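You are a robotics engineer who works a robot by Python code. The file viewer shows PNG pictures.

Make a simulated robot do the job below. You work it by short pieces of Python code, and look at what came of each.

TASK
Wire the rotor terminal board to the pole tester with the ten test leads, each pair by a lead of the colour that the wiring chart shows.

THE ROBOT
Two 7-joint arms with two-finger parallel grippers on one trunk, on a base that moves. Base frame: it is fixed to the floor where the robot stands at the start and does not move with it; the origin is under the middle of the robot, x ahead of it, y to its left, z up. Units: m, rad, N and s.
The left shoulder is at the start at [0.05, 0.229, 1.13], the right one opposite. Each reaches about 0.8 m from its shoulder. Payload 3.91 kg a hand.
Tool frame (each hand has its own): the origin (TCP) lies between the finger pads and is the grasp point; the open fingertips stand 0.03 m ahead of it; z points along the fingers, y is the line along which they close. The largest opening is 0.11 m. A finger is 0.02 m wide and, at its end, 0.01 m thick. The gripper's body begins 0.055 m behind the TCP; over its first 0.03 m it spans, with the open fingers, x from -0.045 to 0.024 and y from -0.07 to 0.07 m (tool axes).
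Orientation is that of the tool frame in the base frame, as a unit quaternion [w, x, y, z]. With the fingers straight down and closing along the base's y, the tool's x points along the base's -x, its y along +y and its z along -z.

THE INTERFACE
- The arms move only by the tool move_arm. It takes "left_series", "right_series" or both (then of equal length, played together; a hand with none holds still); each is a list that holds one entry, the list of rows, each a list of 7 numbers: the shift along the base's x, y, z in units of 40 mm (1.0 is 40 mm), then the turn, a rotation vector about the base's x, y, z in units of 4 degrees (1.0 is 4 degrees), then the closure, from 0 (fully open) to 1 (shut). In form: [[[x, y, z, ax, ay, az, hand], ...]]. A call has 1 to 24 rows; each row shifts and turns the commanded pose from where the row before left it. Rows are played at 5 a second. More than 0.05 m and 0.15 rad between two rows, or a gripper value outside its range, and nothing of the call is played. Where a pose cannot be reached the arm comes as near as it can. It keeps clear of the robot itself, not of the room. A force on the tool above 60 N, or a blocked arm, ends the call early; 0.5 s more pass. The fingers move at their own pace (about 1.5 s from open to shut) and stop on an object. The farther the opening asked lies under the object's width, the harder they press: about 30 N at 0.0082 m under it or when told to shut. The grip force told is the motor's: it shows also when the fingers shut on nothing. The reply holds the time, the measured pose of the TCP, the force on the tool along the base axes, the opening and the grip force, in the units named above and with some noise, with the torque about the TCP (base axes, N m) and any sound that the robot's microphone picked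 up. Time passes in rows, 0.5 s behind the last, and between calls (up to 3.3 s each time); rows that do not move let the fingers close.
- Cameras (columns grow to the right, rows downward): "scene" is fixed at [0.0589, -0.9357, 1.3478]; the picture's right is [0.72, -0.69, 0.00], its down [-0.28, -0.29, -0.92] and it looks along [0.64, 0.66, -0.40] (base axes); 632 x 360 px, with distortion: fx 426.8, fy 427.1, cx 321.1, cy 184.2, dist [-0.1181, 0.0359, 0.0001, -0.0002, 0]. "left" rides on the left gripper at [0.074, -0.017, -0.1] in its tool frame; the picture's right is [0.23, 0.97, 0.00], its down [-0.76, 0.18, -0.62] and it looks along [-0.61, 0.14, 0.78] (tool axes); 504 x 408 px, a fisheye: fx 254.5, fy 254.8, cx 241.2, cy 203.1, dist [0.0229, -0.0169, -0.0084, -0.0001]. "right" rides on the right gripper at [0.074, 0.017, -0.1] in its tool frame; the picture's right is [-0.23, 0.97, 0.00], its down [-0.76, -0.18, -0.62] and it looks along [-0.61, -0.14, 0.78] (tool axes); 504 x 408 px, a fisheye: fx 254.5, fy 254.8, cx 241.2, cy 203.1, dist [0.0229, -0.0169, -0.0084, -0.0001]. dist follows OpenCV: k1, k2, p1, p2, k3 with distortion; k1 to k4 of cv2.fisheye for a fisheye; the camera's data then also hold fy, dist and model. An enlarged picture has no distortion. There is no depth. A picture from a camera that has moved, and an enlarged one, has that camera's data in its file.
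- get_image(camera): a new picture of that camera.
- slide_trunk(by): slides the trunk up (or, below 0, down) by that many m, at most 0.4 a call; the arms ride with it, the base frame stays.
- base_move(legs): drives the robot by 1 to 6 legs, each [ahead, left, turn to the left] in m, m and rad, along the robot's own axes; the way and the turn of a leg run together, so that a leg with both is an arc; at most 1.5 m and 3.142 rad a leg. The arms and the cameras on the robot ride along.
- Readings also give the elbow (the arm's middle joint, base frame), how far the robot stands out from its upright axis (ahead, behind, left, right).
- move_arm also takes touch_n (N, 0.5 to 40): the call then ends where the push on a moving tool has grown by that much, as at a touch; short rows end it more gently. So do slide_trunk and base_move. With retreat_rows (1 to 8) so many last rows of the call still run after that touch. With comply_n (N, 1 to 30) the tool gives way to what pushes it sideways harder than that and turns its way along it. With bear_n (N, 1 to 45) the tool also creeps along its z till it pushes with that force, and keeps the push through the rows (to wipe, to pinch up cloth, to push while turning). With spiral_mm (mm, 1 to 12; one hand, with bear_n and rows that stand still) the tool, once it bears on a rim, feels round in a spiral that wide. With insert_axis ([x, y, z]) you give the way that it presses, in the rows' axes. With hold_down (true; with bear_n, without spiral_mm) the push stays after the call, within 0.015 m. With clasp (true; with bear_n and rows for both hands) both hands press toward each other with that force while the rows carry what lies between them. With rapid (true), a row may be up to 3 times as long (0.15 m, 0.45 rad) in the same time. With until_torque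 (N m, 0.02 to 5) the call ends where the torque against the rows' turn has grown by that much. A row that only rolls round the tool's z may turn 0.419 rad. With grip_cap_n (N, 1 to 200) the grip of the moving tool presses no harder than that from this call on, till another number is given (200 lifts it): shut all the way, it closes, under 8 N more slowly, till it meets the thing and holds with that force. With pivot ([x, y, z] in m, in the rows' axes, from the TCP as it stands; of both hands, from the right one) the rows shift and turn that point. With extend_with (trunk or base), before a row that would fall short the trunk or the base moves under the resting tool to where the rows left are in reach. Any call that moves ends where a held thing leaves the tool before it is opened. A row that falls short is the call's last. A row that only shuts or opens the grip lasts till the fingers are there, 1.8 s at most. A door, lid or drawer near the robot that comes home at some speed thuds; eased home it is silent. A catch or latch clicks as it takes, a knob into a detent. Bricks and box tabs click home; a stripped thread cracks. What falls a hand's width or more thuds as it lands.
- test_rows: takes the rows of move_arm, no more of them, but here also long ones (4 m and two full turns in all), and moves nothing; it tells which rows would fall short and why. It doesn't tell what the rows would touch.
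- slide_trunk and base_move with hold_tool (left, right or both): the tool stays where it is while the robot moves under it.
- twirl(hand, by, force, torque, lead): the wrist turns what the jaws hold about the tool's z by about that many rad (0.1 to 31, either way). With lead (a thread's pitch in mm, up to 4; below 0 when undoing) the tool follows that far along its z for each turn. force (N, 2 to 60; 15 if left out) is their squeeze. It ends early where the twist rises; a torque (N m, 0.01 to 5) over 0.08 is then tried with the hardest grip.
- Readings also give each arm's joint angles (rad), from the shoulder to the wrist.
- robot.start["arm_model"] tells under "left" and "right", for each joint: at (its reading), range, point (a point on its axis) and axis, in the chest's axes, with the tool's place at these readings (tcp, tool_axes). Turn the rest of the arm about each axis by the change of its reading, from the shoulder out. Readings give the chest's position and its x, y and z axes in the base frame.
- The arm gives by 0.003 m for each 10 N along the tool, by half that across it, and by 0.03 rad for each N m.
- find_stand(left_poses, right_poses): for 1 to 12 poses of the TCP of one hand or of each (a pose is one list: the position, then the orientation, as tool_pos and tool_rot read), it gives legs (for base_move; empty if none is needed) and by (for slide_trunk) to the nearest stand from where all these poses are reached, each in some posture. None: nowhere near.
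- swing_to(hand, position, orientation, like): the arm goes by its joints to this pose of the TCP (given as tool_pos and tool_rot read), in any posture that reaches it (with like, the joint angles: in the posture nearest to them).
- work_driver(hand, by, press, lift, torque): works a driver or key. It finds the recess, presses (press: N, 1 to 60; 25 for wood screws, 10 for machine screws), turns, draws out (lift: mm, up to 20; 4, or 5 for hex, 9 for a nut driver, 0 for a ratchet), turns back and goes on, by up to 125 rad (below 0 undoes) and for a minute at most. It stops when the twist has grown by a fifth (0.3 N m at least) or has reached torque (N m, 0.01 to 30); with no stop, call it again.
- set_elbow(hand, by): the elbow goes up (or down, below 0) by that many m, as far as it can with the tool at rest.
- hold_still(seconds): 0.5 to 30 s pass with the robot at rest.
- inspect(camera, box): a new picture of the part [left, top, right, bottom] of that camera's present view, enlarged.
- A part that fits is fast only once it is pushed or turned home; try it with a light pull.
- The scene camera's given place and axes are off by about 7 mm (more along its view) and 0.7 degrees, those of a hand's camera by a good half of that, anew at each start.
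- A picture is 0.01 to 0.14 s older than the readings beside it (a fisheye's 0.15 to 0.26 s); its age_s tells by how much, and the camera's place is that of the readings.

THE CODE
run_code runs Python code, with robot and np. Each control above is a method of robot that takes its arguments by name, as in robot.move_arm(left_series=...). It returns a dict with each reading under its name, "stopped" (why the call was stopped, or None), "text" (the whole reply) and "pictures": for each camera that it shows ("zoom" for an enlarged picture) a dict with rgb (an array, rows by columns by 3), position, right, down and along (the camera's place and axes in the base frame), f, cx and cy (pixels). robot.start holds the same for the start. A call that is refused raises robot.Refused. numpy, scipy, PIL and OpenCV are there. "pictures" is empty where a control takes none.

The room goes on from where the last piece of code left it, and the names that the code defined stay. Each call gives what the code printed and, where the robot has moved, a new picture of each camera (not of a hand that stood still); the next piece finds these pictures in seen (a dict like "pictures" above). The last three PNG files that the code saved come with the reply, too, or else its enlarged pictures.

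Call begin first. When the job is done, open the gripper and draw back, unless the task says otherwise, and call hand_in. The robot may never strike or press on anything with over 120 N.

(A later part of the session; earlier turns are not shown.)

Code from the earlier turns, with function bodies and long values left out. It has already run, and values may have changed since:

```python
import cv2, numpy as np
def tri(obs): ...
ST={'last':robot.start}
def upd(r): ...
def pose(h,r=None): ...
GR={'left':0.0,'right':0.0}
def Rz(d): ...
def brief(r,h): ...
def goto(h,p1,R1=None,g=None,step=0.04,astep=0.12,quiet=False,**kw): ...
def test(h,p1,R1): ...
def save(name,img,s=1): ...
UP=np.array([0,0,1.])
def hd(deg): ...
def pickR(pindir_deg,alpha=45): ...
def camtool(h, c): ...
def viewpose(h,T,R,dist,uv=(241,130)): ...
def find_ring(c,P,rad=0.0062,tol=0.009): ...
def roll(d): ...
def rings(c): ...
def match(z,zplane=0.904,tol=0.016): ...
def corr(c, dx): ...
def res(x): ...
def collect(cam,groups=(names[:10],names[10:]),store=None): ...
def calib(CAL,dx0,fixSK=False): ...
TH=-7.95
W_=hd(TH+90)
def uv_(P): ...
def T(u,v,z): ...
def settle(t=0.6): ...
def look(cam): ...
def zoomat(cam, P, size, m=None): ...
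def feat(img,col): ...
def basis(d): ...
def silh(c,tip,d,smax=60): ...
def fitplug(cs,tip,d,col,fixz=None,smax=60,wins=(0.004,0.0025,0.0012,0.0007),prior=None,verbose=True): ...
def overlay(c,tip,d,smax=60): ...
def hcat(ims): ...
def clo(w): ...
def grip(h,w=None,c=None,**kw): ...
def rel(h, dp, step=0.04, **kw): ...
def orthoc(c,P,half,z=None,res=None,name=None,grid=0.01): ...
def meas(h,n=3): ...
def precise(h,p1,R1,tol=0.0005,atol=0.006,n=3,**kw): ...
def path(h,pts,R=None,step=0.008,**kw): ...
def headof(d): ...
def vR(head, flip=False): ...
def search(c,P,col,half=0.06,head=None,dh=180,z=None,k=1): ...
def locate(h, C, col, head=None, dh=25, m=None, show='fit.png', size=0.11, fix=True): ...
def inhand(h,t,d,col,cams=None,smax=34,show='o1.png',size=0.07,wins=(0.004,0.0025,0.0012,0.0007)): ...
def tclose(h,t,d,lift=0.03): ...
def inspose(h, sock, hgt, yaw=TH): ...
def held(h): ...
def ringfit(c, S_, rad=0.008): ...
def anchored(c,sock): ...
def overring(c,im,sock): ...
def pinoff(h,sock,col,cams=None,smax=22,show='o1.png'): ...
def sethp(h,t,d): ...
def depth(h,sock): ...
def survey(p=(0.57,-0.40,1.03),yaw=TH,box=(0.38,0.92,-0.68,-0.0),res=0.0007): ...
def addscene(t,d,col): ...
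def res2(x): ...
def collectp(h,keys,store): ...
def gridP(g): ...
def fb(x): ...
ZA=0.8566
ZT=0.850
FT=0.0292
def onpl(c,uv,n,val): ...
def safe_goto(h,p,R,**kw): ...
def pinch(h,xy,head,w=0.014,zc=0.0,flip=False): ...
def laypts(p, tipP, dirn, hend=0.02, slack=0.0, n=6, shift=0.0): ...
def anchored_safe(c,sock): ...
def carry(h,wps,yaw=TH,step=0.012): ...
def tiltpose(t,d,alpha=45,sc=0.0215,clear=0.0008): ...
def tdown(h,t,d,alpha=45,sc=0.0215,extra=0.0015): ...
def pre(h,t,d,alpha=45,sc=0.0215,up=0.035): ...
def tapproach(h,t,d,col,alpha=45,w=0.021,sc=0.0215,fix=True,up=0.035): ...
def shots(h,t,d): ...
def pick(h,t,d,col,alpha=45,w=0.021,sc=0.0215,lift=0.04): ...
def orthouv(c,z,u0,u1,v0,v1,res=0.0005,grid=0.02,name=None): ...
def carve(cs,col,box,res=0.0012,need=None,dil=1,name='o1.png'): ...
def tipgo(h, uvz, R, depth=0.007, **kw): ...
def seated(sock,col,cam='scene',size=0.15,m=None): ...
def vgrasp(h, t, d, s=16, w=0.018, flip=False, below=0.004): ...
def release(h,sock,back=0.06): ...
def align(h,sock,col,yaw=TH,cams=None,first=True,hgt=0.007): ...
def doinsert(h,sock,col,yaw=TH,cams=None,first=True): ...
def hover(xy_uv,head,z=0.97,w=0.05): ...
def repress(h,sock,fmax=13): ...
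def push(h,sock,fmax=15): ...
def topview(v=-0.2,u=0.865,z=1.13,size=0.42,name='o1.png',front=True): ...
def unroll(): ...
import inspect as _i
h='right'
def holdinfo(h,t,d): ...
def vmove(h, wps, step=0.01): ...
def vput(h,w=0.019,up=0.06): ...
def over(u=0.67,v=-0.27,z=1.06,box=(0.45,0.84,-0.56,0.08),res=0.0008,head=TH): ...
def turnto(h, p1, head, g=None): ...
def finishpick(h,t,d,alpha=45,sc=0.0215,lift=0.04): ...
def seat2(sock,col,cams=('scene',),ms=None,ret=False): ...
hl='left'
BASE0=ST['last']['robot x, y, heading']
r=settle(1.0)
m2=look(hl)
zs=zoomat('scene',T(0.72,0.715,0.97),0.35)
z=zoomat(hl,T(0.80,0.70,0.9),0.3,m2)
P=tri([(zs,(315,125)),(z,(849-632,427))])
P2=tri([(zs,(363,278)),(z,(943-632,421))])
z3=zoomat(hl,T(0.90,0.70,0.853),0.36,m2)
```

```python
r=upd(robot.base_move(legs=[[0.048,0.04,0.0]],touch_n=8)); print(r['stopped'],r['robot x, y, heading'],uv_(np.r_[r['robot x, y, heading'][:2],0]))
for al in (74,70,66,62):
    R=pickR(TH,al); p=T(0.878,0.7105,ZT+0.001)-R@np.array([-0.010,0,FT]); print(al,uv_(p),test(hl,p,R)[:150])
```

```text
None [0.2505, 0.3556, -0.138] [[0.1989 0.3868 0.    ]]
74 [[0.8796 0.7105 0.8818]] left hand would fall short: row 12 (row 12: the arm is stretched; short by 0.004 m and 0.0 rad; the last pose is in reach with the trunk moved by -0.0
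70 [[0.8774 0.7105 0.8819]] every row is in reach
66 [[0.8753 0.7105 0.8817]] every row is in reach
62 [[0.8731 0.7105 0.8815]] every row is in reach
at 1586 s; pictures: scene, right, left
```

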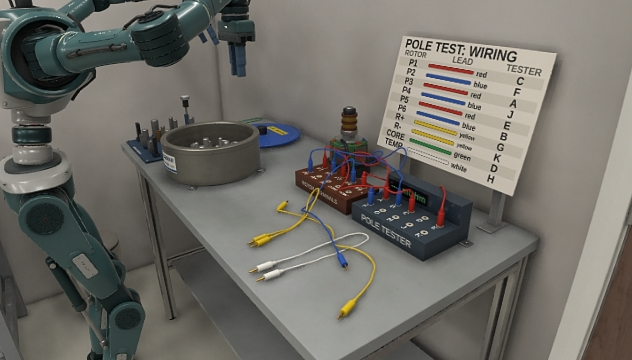

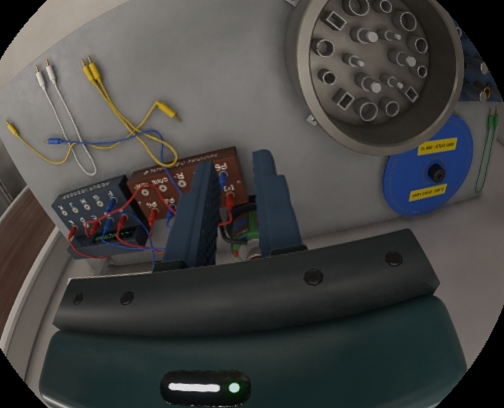

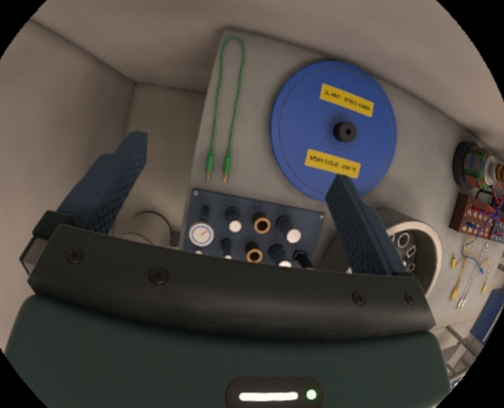

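```python
Rg=pickR(TH,69); pg=T(0.878,0.7105,ZT+0.0)-Rg@np.array([-0.010,0,FT])
GR[hl]=clo(0.05)
safe_goto(hl,pg+[0,0,0.22],Rg,quiet=True); r=safe_goto(hl,pg+[0,0,0.06],Rg,step=0.02,quiet=True); r=settle(1.0); print(r['left_joint angles'],uv_(np.array(r['left_elbow'])))
m2=look(hl); zs=zoomat('scene',T(0.78,0.715,1.0),0.5); z=zoomat(hl,T(0.86,0.71,0.855),0.16,m2); save('z.png',hcat([zs['rgb'],z['rgb']]))
orthouv(z,0.852,0.78,0.95,0.64,0.78,res=0.0004,name='o1.png'); print(uv_(pose(hl)[0]))
```

```text
[1.504, 0.494, -2.056, 0.738, -1.304, 0.827, 0.237] [[0.5339 0.7449 1.2234]]
[[0.8765 0.7089 0.9403]]
at 1591 s; pictures: scene, left, z.png, o1.png
```

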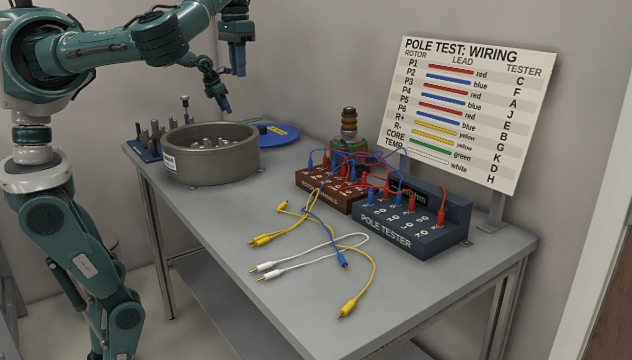

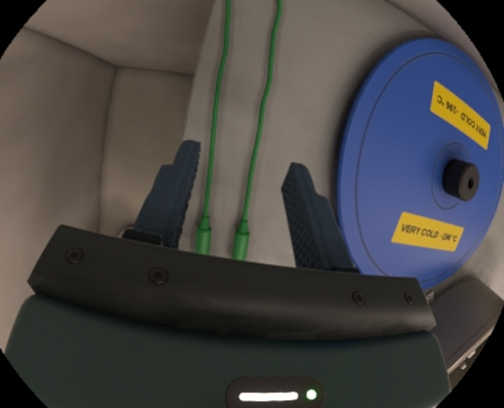

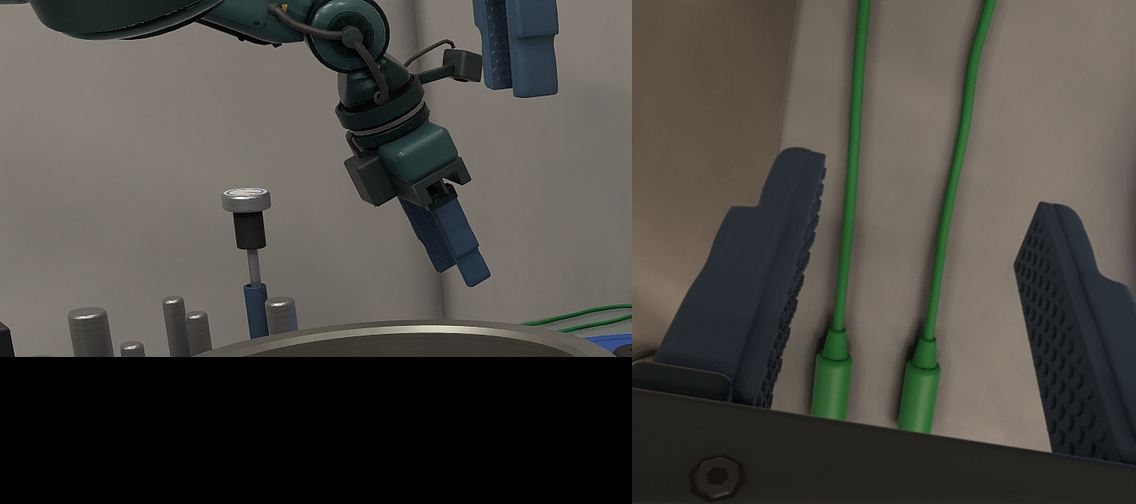

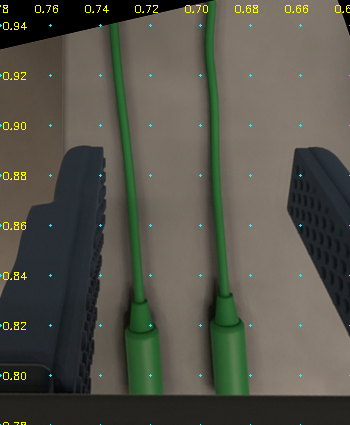

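```python
p1,_=precise(hl,pg+[0,0,0.015],Rg,tol=0.0012,atol=0.015,n=2)
r=rel(hl,[0,0,pg[2]-p1[2]-0.004],step=0.002,touch_n=3); brief(r,hl); r=settle()
z0=zoomat(hl,T(0.87,0.71,0.855),0.12)
r=grip(hl,c=1.0); r=settle(); brief(r,hl)
z=zoomat(hl,T(0.87,0.71,0.855),0.12); zs=zoomat('scene',T(0.78,0.715,1.0),0.5); save('z.png',hcat([z0['rgb'],z['rgb']])); save('o1.png',zs['rgb'])
```

```text
precise 0 err mm [ 0.5  0.2 -0.5] deg 0.08
left t 1595.7 pos [0.9672 0.5824 0.881 ] z [ 0.355 -0.048 -0.933] y [-0.138 -0.99  -0.001] F [-0.5, -0.8, 1.1] w 0.0496 gf 0.2 stop stopped in row 10 (left hand): the force on the tool changed by as much as was asked; the commanded pose now lies on the row's line, as far along as the tool got
left t 1597.8 pos [0.9674 0.5823 0.881 ] z [ 0.355 -0.049 -0.933] y [-0.14  -0.99  -0.002] F [0.0, -0.5, 0.7] w 0.0029 gf 30.6 stop None
at 1598 s; pictures: scene, left, z.png, o1.png
```

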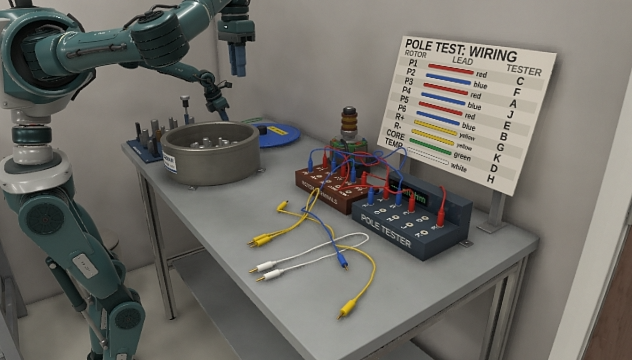

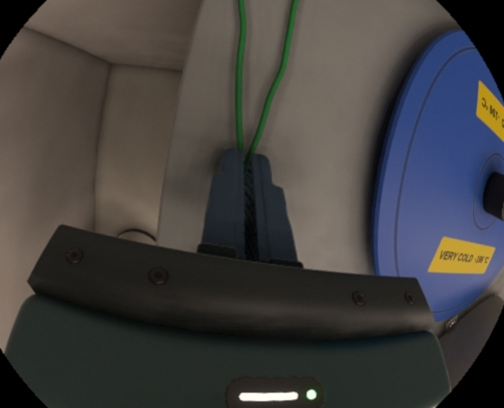

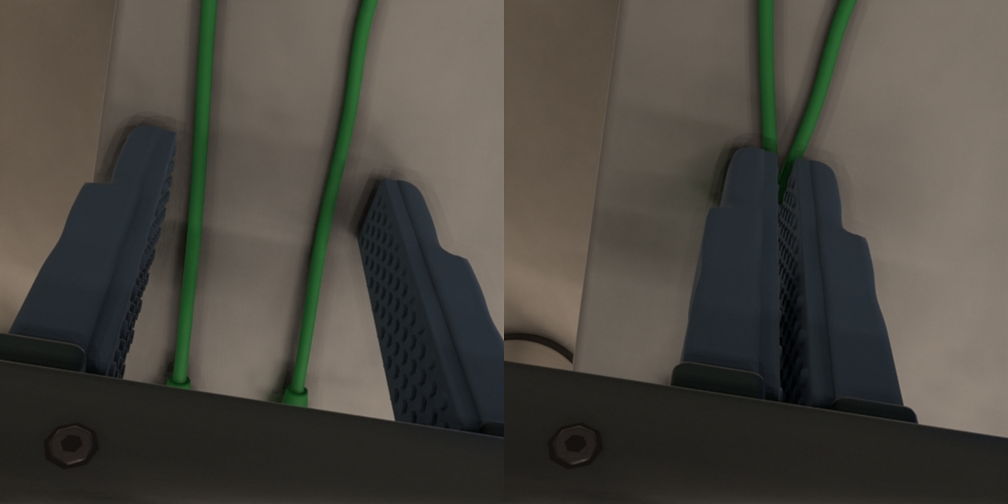

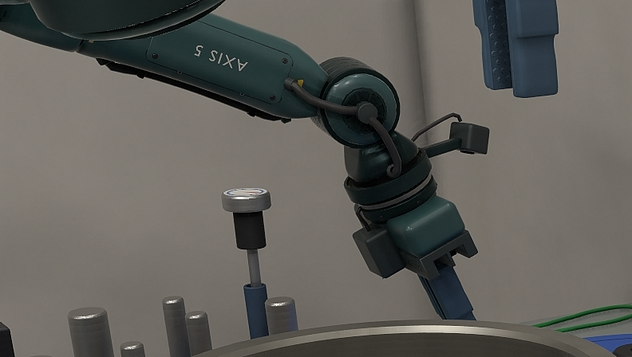

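```python
r=rel(hl,[0,0,0.02],step=0.004); r=rel(hl,np.array([0,0,0.09])-0.03*W_,step=0.006); r=settle(1.5); brief(r,hl)
z=zoomat(hl,pose(hl)[0]+[0,0,-0.03],0.14); zs=zoomat('scene',T(0.86,0.68,0.95),0.4); save('z.png',hcat([zs['rgb'],z['rgb']]))
```

```text
left t 1604.3 pos [0.9619 0.553  0.9907] z [ 0.355 -0.049 -0.933] y [-0.14  -0.99  -0.002] F [-0.6, -0.4, 0.4] w 0.0028 gf 30.1 stop None
at 1604 s; pictures: scene, left, z.png
```

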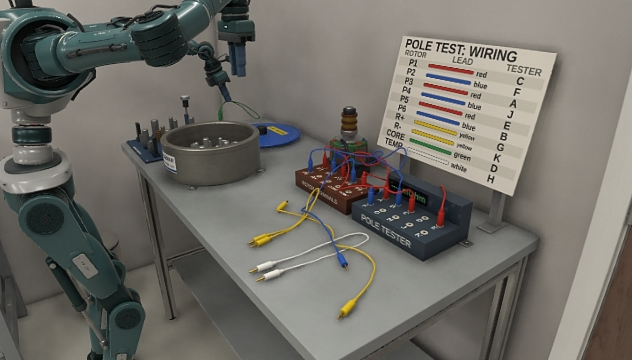

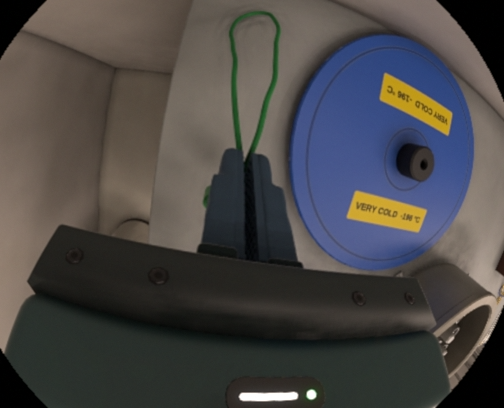

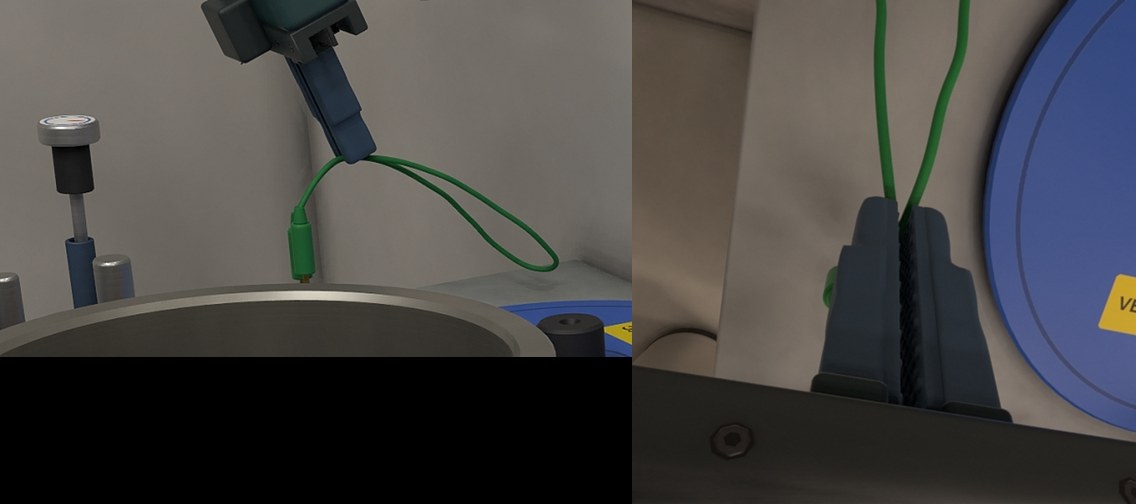

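```python
p,R=pose(hl)
r=safe_goto(hl,T(0.875,0.66,1.10),R,step=0.008,quiet=True); r=safe_goto(hl,T(0.875,0.58,1.15),R,step=0.008,quiet=True); r=settle(1.0); brief(r,hl)
def driveto(x,y,th):
    b=ST['last']['robot x, y, heading']; d=np.array([x-b[0],y-b[1]]); c,s=np.cos(b[2]),np.sin(b[2])
    leg=[float(c*d[0]+s*d[1]),float(-s*d[0]+c*d[1]),float(th-b[2])]
    r=upd(robot.base_move(legs=[leg],touch_n=10)); print(r['stopped'],r['robot x, y, heading']); return r
driveto(*BASE0)
r=settle(1.0); brief(r,hl); print(uv_(pose(hl)[0]))
zs=zoomat('scene',T(0.83,0.18,1.05),0.5); save('z.png',zs['rgb'])
```

```text
left t 1611.7 pos [0.9462 0.4524 1.1481] z [ 0.355 -0.049 -0.933] y [-0.14  -0.99  -0.002] F [0.7, 0.0, 0.5] w 0.0028 gf 30.0 stop None
None [0.1489, -0.031, -0.143]
left t 1621.2 pos [0.8428 0.0635 1.1487] z [ 0.353 -0.052 -0.934] y [-0.146 -0.989 -0.001] F [-0.1, 0.6, 0.0] w 0.0028 gf 30.2 stop None
[[0.8259 0.1795 1.1487]]
at 1621 s; pictures: scene, right, left, z.png
```

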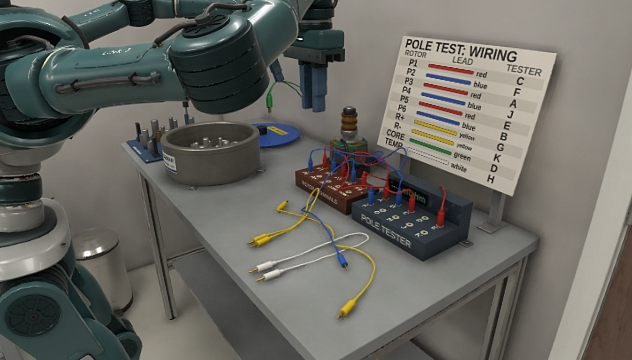

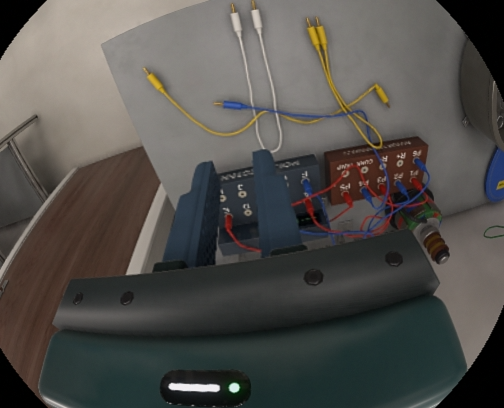

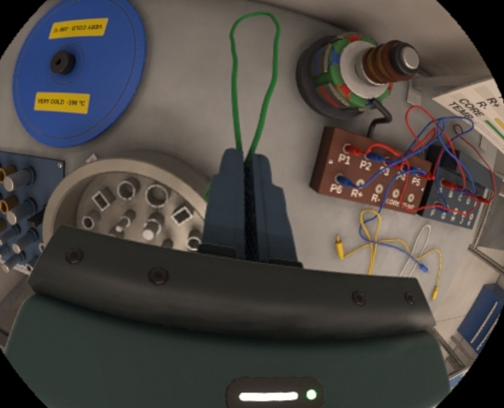

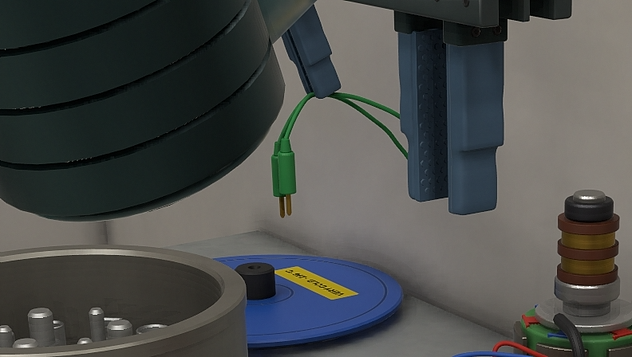

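```python
safe_goto(h,T(0.60,-0.40,1.22),vR(TH-180),quiet=True)
Rg2=pickR(TH+17,69)
def gpose(u,v,z,R=Rg2): return T(u,v,z)-R@np.array([-0.010,0,FT])
for q in [(0.76,0.09,1.11),(0.64,0.0,1.09),(0.565,-0.04,1.04),(0.565,-0.04,0.96)]:
    r=safe_goto(hl,gpose(*q),Rg2,step=0.01,quiet=True)
r=settle(1.5); brief(r,hl); print(r['left_joint angles'],uv_(np.array(r['left_elbow'])))
zs=zoomat('scene',T(0.62,-0.03,0.92),0.45); save('z.png',zs['rgb'])
```

```text
left t 1635.0 pos [ 0.5525 -0.1203  0.9923] z [ 0.357  0.054 -0.933] y [ 0.156 -0.988  0.003] F [-0.9, 0.5, -0.2] w 0.004 gf 30.0 stop None
[1.939, -0.066, -2.192, 1.778, -1.663, 1.059, 2.147] [[0.4934 0.1789 1.3504]]
at 1635 s; pictures: scene, right, left, z.png
```

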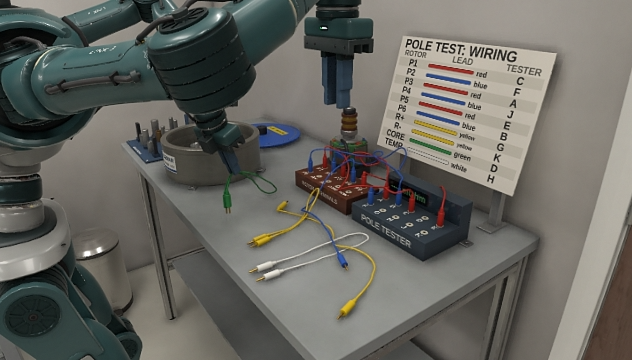

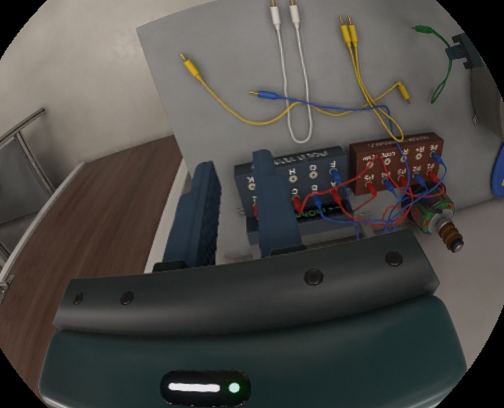

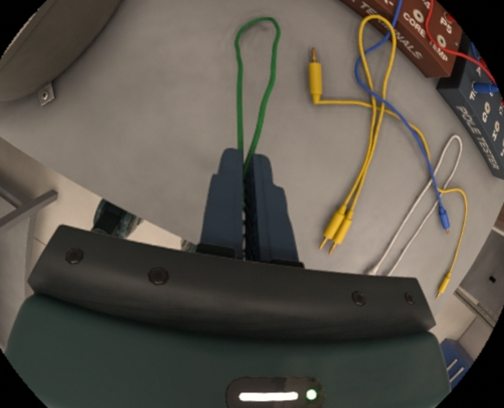

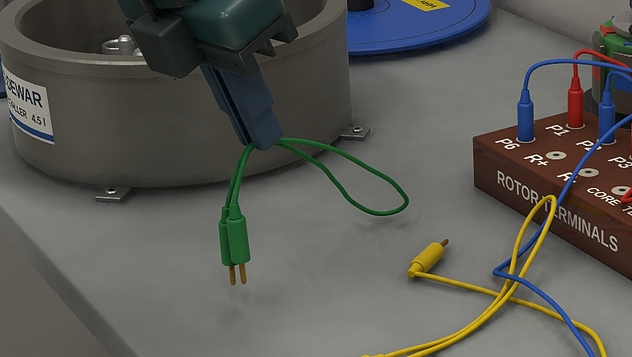

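```python
Rg3=pickR(TH+21,69); e=hd(TH+21); o=T(0.553,-0.043,0)
pts=[o+e*a+UP*z-Rg3@np.array([-0.010,0,FT]) for a,z in [(0,0.96),(0.003,0.943),(0.022,0.93),(0.042,0.905),(0.055,0.88),(0.058,0.865)]]
r=path(hl,pts,Rg3,step=0.005); r=settle(1.0); brief(r,hl)
zs=zoomat('scene',T(0.64,-0.02,0.89),0.45); save('z.png',zs['rgb'])
```

```text
left t 1642.7 pos [ 0.5979 -0.1042  0.896 ] z [ 0.347  0.083 -0.934] y [ 0.225 -0.974 -0.003] F [0.0, 1.0, -0.2] w 0.004 gf 30.0 stop None
at 1643 s; pictures: scene, left, z.png
```

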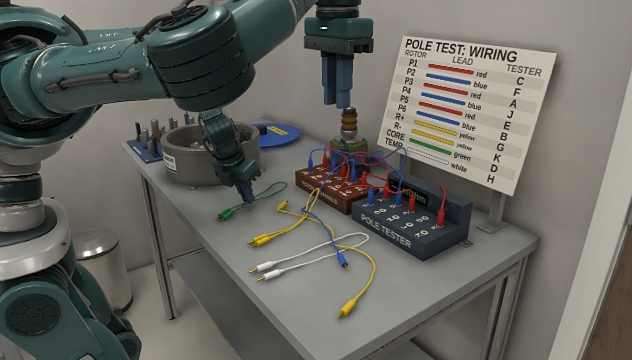

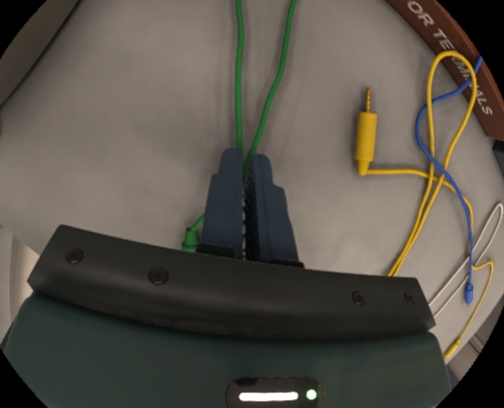

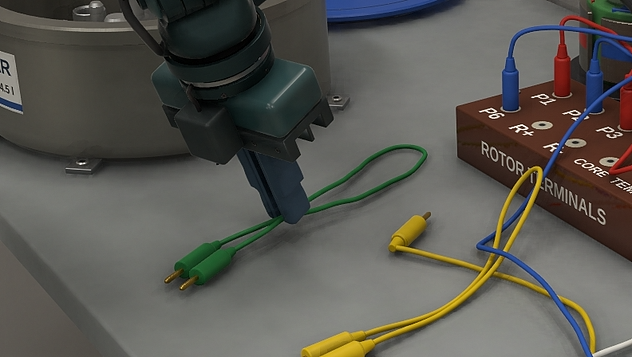

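```python
r=rel(hl,np.array([0,0,-0.009])+0.006*e,step=0.003,touch_n=3); brief(r,hl)
grip(hl,w=0.035); settle(0.6)
r=rel(hl,[0,0,0.05],step=0.006); r=rel(hl,[0,0,0.12],step=0.03); settle(0.5)
safe_goto(hl,T(0.56,0.10,1.2),vR(TH+10),quiet=True)
r=safe_goto(hl,T(0.55,0.36,1.26),vR(TH-10),g=0.0,quiet=True); print(r['left_joint angles'],uv_(np.array(r['left_elbow'])))
safe_goto(h,T(0.60,-0.03,1.0),vR(TH-170),g=clo(0.04),quiet=True); settle(1.0)
m=look(h); orthouv(m,ZA,0.46,0.80,-0.22,0.12,res=0.0005,name='o1.png')
```

```text
left t 1643.8 pos [ 0.6047 -0.1033  0.8859] z [ 0.347  0.083 -0.934] y [ 0.225 -0.974 -0.003] F [0.6, -0.2, -0.2] w 0.004 gf 30.5 stop None
[2.243, 1.204, -1.758, 1.744, -1.251, 1.958, 0.41] [[0.307  0.5017 1.3314]]
at 1657 s; pictures: scene, right, left, o1.png
```

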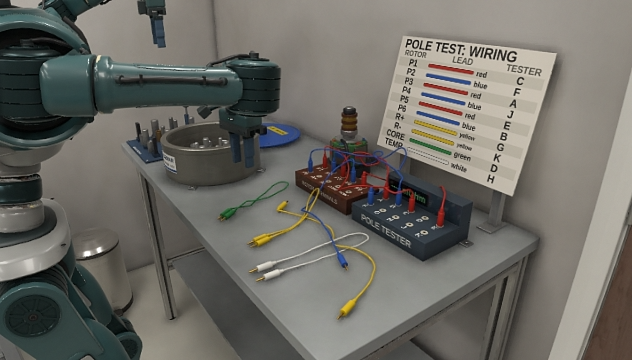

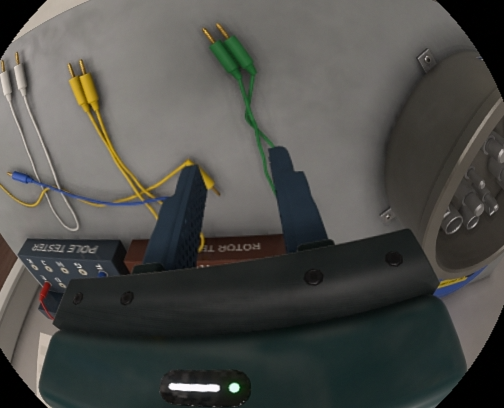

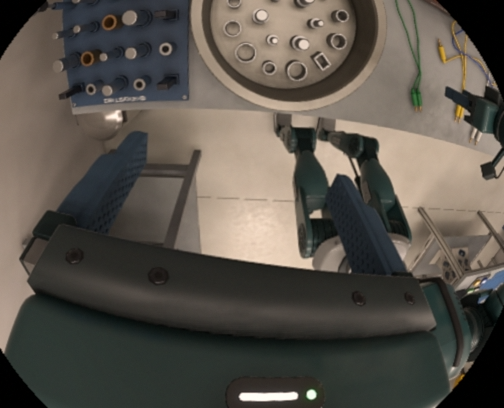

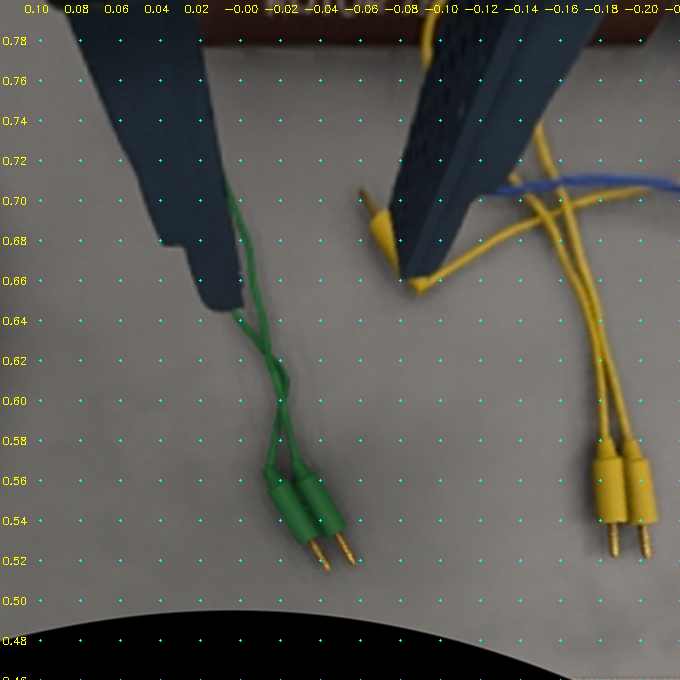

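```python
safe_goto(h,T(0.665,-0.015,0.96),vR(TH-170),g=clo(0.07),quiet=True); settle(1.0)
m=look(h); z=zoomat(h,T(0.60,-0.02,0.853),0.12,m); save('z.png',z['rgb'])
z2=zoomat(h,T(0.67,-0.0,0.853),0.26,m)
orthouv(z2,0.852,0.54,0.80,-0.12,0.10,res=0.0004,name='o1.png')
```

```text
at 1659 s; pictures: scene, right, z.png, o1.png
```

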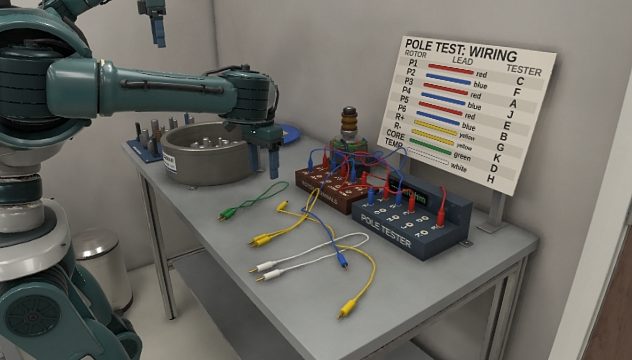

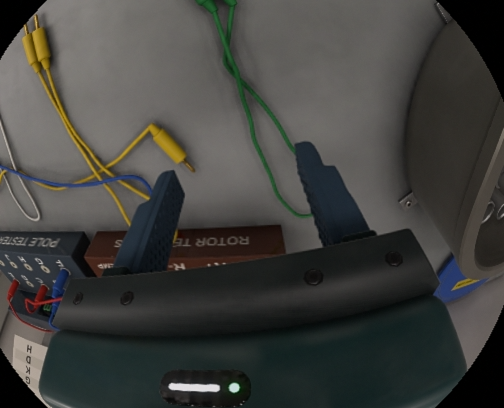

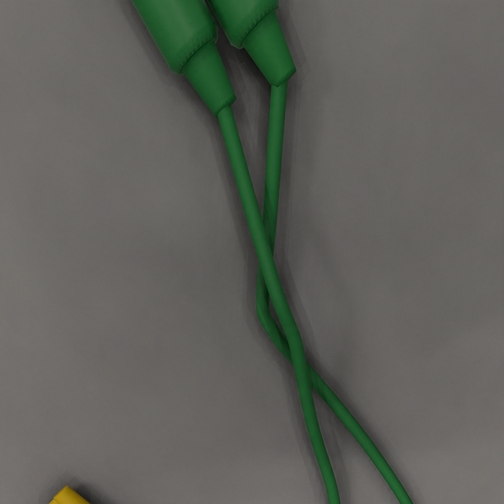

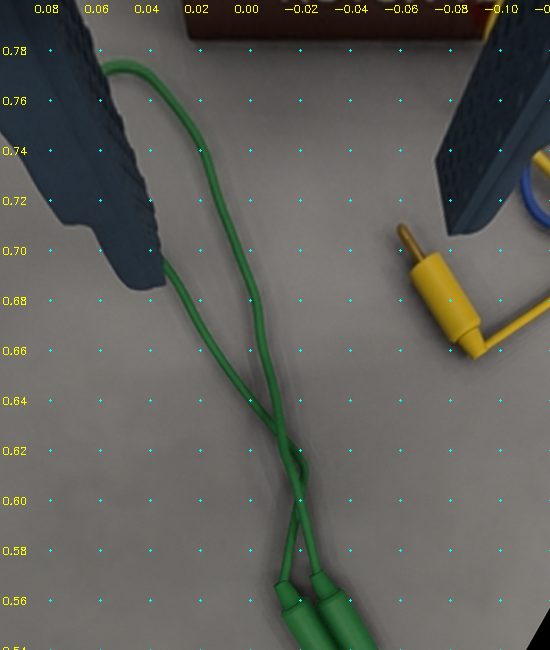

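```python
w=pinch(h,T(0.672,-0.0035,0),TH-172,w=0.014)
assert 0.001<w<0.0035
p,R=pose(h)
r=goto(h,p+[0,0,0.03],R,step=0.005,quiet=True)
r=goto(h,p+[0,0,0.03]-0.035*W_,vR(TH-160),step=0.005,astep=0.04,quiet=True)
r=goto(h,p+[0,0,0.008]-0.032*W_,vR(TH-160),step=0.005,quiet=True); settle(1.0)
zs=zoomat('scene',T(0.62,-0.05,0.88),0.4); save('z.png',zs['rgb'])
```

```text
precise 1 err mm [-0.9 -0.4  1.3] deg 0.36
right t 1667.3 pos [ 0.664  -0.0981  0.8801] z [-0.004  0.    -1.   ] y [ 0.004  1.    -0.   ] F [0.4, 0.3, 0.1] w 0.0138 gf 0.0 stop stopped in row 7 (right hand): the force on the tool changed by as much as was asked; the commanded pose now lies on the row's line, as far along as the tool got
width 0.0021
at 1676 s; pictures: scene, right, z.png
```

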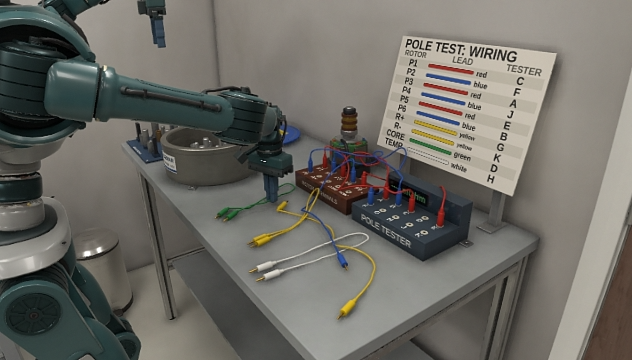

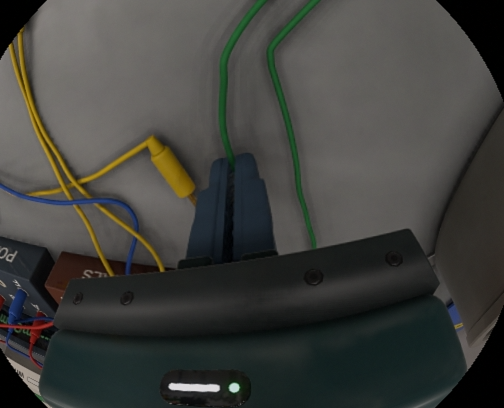

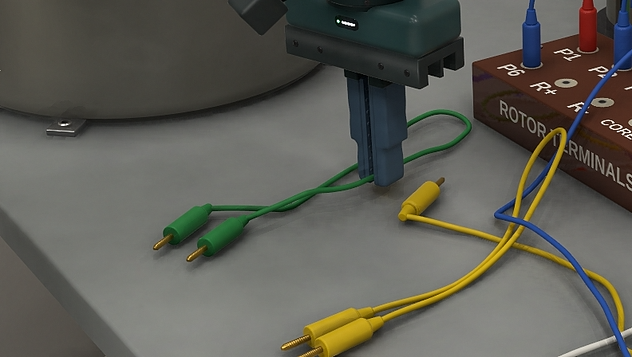

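```python
rel(h,[0,0,-0.005],step=0.002,touch_n=3); grip(h,w=0.014); settle(0.5); rel(h,[0,0,0.07],step=0.01)
safe_goto(h,T(0.59,-0.045,0.97),vR(TH-165),g=clo(0.04),quiet=True); settle(1.5)
m=look(h); orthouv(m,ZA,0.48,0.66,-0.14,0.04,res=0.0004,name='o1.png')
```

```text
at 1682 s; pictures: scene, right, o1.png
```

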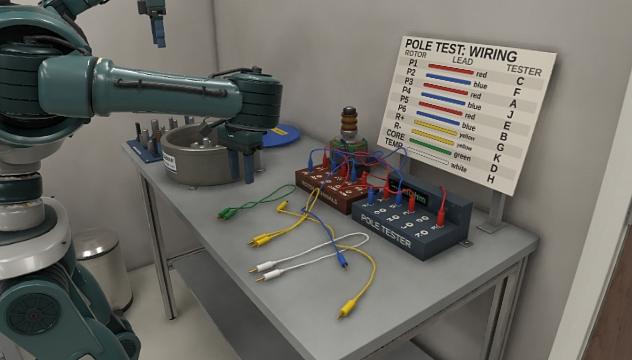

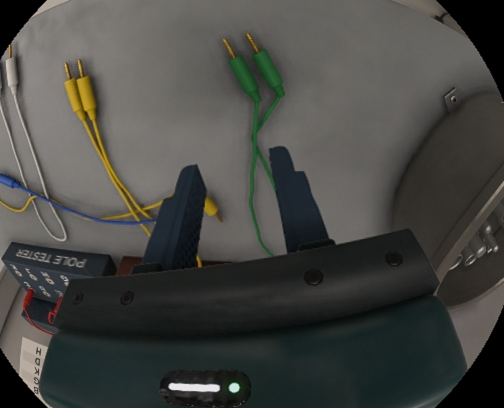

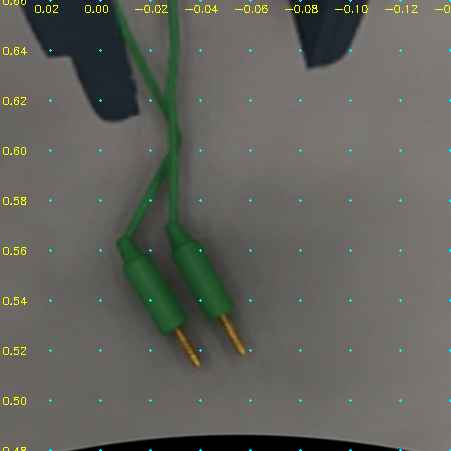

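```python
tG,dG=locate(h,T(0.547,-0.041,0)[:2],'green',TH-151,dh=8,m=m,size=0.09,show='fit.png'); print(uv_(tG),headof(dG)-TH)
assert abs(uv_(tG)[0,1]+0.057)<0.004
vgrasp(h,tG,dG,s=-13,w=0.0085,below=0.0045)
holdinfo(h,tG,dG); assert 0.0015<ST['last']['right_gripper_width']<0.004
rel(h,[0,0,0.012],step=0.004)
vmove(h,[(0.575,-0.07,0.872,-160),(0.58,-0.115,0.868,-170),(0.58,-0.105,0.862,-175)],step=0.006)
vput(h,w=0.014,up=0.08); grip(h,w=0.04); safe_goto(h,T(0.59,-0.06,0.97),vR(TH-170),quiet=True); settle(2)
m=look(h); orthouv(m,ZA,0.48,0.72,-0.22,0.04,res=0.0005,name='o1.png')
```

```text
score 1.28 fit tip [ 0.5059 -0.1281  0.8566] d [-0.9322 -0.3621  0.    ] head -158.8 n [153] med err mm 0.18
[[ 0.5188 -0.0569  0.8566]] -150.82361017425188
precise 1 err mm [ 1.1  0.4 -0.5] deg 0.35
right t 1690.5 pos [ 0.5112 -0.1259  0.882 ] z [ 0.003  0.005 -1.   ] y [-0.36   0.933  0.003] F [0.2, -1.4, -0.8] w 0.0087 gf 0.0 stop None
width 0.0027
right t 1697.7 pos [ 0.5055 -0.1811  0.8879] z [-0.    -0.004 -1.   ] y [ 0.058  0.998 -0.004] F [-0.6, -0.2, -0.1] w 0.0027 gf 30.6 stop None
[1.216, 0.553, -1.744, 1.866, 1.164, -1.332, 1.3]
right t 1698.8 pos [ 0.5068 -0.1808  0.8829] z [-0.    -0.004 -1.   ] y [ 0.058  0.998 -0.004] F [-0.2, 0.8, -0.2] w 0.0027 gf 30.0 stop None
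at 1707 s; pictures: scene, right, fit.png, o1.png
```

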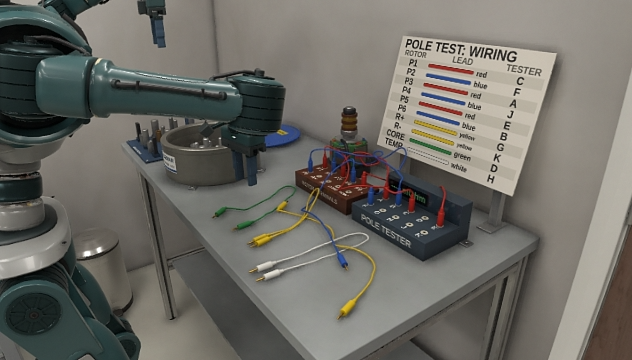

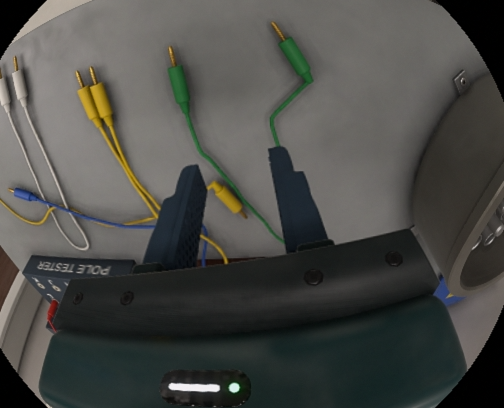

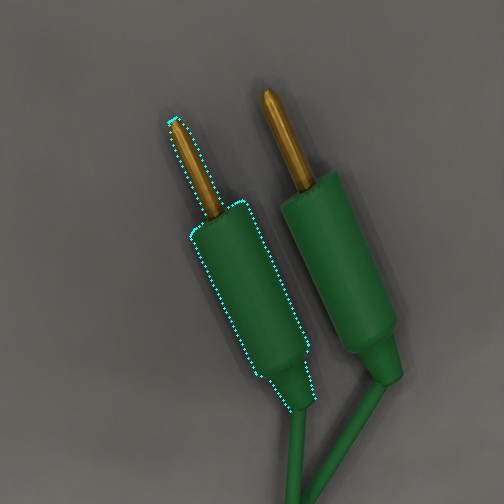

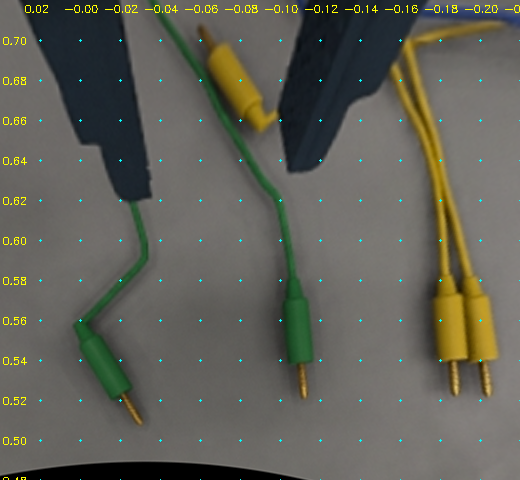

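```python
tG,dG=locate(h,T(0.556,-0.109,0)[:2],'green',TH-177,dh=12,m=m,size=0.09,show=None); print(uv_(tG),headof(dG)-TH)
tG,dG=tapproach(h,tG,dG,'green',alpha=45)
ok=finishpick(h,tG,dG,45)
if ok:
    rel(h,[0,0,0.03],step=0.01)
    carry(h,[(0.63,-0.10,0.95),(0.72,-0.12,0.965),(0.79,-0.131,0.96)])
    z=zoomat('scene',T(0.76,-0.08,0.93),0.42); save('z.png',z['rgb'])
```

```text
score 1.30 fit tip [ 0.5007 -0.1826  0.8566] d [-0.9991  0.0419  0.0001] head 177.6 n [152] med err mm 0.13
[[ 0.5212 -0.1116  0.8566]] 185.54924006024038
[1.244, 0.166, -1.71, 0.892, 1.902, -1.85, 0.648]
score 1.27 fit tip [ 0.5005 -0.1828  0.8566] d [-0.9991  0.042  -0.0001] head 177.6 n [150] med err mm 0.14
precise 0 err mm [-0.4 -0.6 -0.7] deg 0.42
stop dz mm -0.3 F [0.1, 0.0, 0.5]
right t 1716.9 pos [ 0.5522 -0.1863  0.8784] z [-0.707  0.032 -0.706] y [ 0.049  0.999 -0.003] F [0.1, 0.4, 0.8] w 0.0115 gf 29.7 stop None
right t 1719.3 pos [ 0.5535 -0.1851  0.9181] z [-0.705  0.033 -0.708] y [ 0.05   0.999 -0.004] F [-1.1, -0.4, -0.2] w 0.0115 gf 29.5 stop None
expected in tool [0.0212 0.     0.052 ] [0.7061 0.     0.708 ]
right t 1728.9 pos [ 0.7413 -0.2357  1.0116] z [ 0.698 -0.099 -0.71 ] y [ 0.14  0.99 -0.  ] F [0.6, 0.2, 0.2] w 0.0115 gf 29.8 stop None
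[1.518, 0.494, -1.831, 1.562, 0.714, -1.025, 1.422] [0.4217, -0.435, 1.2319]
at 1729 s; pictures: scene, right, fit.png, o1.png, z.png
```

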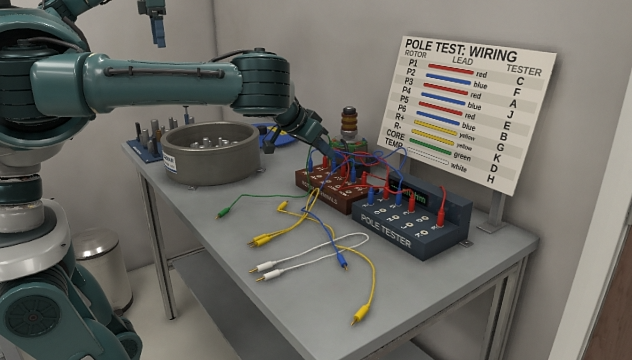

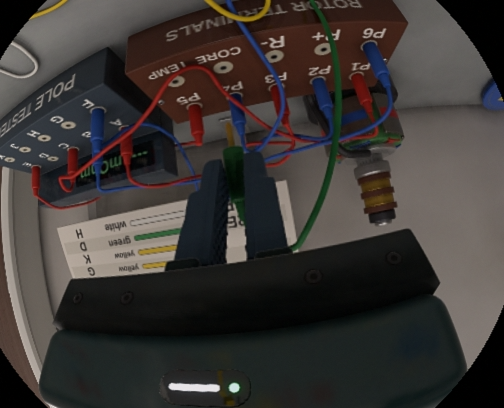

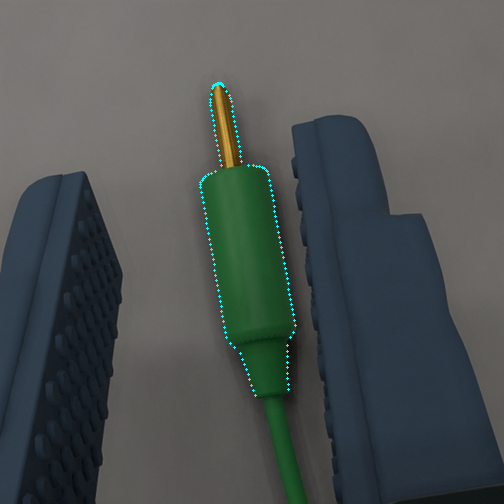

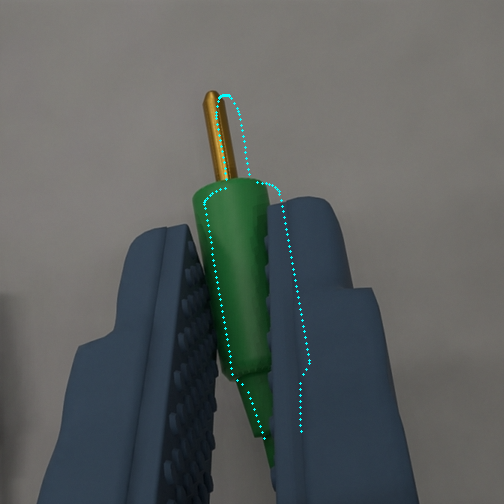

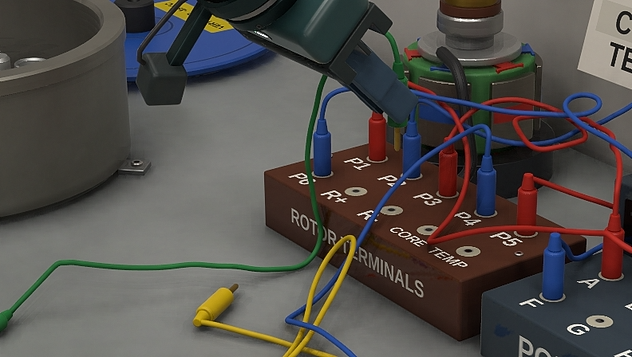

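```python
carry(h,[(0.812,-0.133,0.945),(0.816,-0.131,0.925)],step=0.006)
e=align(h,'CORE','green'); print(e)
```

```text
right t 1734.0 pos [ 0.7704 -0.2385  0.977 ] z [ 0.703 -0.091 -0.705] y [0.134 0.991 0.006] F [0.0, 0.1, 0.0] w 0.0115 gf 30.5 stop None
[1.442, 0.424, -1.841, 1.377, 0.684, -0.904, 1.391] [0.4286, -0.4177, 1.2116]
fit tip [ 0.7907 -0.2417  0.9251] d [-0.0083  0.0081 -0.9999] head 135.5 n [75, 73] med err mm 0.28
in hand [ 0.0223 -0.0008  0.0512] [0.7153 0.0011 0.6988] change mm [ 1.1 -0.8 -0.8]
pin-sock mm [ 0.09 -0.86  7.7 ] lean [0.  0.1] anch [[-0.1, 0.3, -0.3], [-0.1, 0.1, -0.0]]
pin-sock mm [-0.56 -0.09  7.64] lean [0.1 0.3] anch [[0.1, -0.3, 0.4], [-0.0, -0.0, -0.1]]
pin-sock mm [0.01 0.58 7.66] lean [0.1 0.3] anch [[-0.0, -0.2, 0.0], [-0.1, 0.0, -0.0]]
pin-sock mm [0.17 0.23 7.47] lean [0.1 0.3] anch [[0.0, -0.1, 0.1], [-0.1, -0.0, -0.1]]
0.0002873923590329319
at 1739 s; pictures: scene, right, fit.png, o1.png
```

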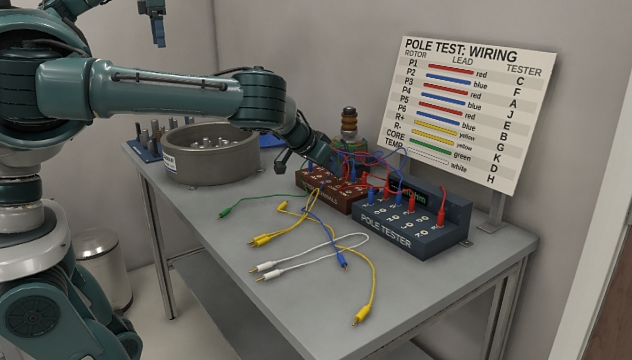

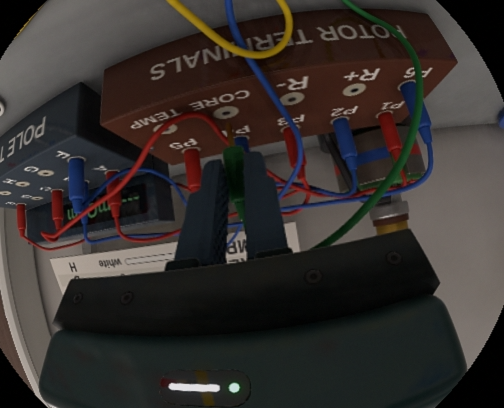

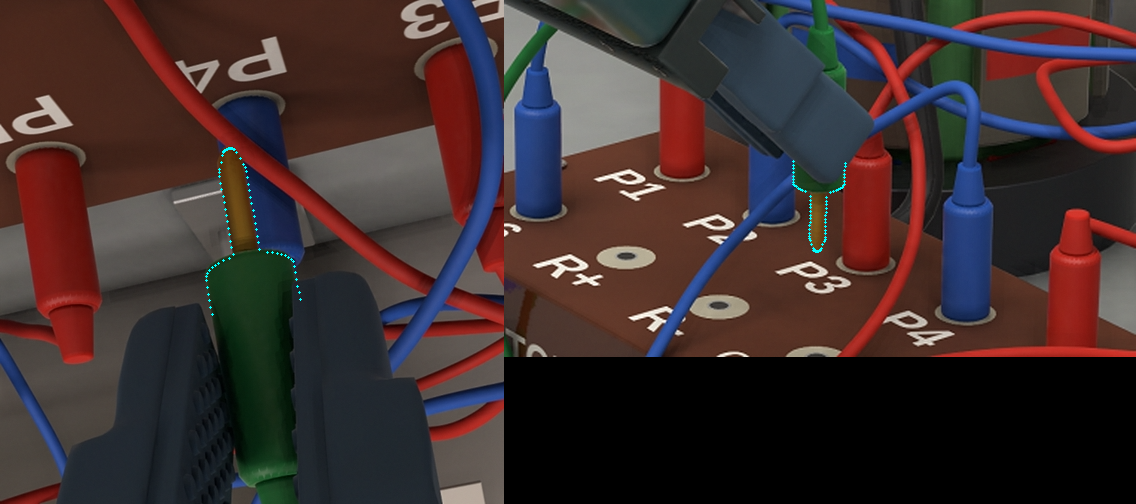

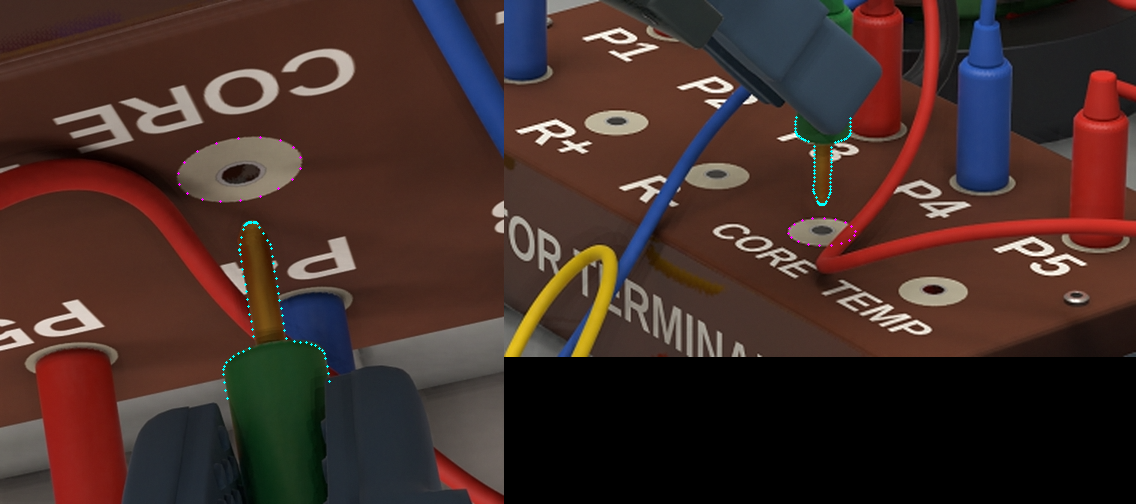

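```python
if push(h,'CORE'):
    release(h,'CORE')
    for s,c in (('CORE','green'),('P4','blue')): seat2(s,c)
```

```text
push -3.5/-2 -0.1/0 1.8/0 4.8/0 6.0/3 8.8/2 11.2/5 13.7/8 13.7/10 17.1/9 17.1/12 17.1/13 17.2/15 17.2/17 F [-5.0, -0.2, 17.4]
unload 17.2/17 17.3/12 17.2/10 17.2/5 17.2/3 17.2/3 18.7/-1 F [0.4, 0.7, -0.8]
CORE green fit tip [ 0.7895 -0.2433  0.8778] d [-0.0036  0.0098 -0.9999] head 110.2 n [93] med err mm 0.09
   depth mm 17.6
P4 blue fit tip [ 0.8388 -0.2503  0.8778] d [-0.0004 -0.0033 -1.    ] head -97.1 n [98] med err mm 0.07
   depth mm 17.6
at 1773 s; pictures: scene, right, o1.png, z.png
```

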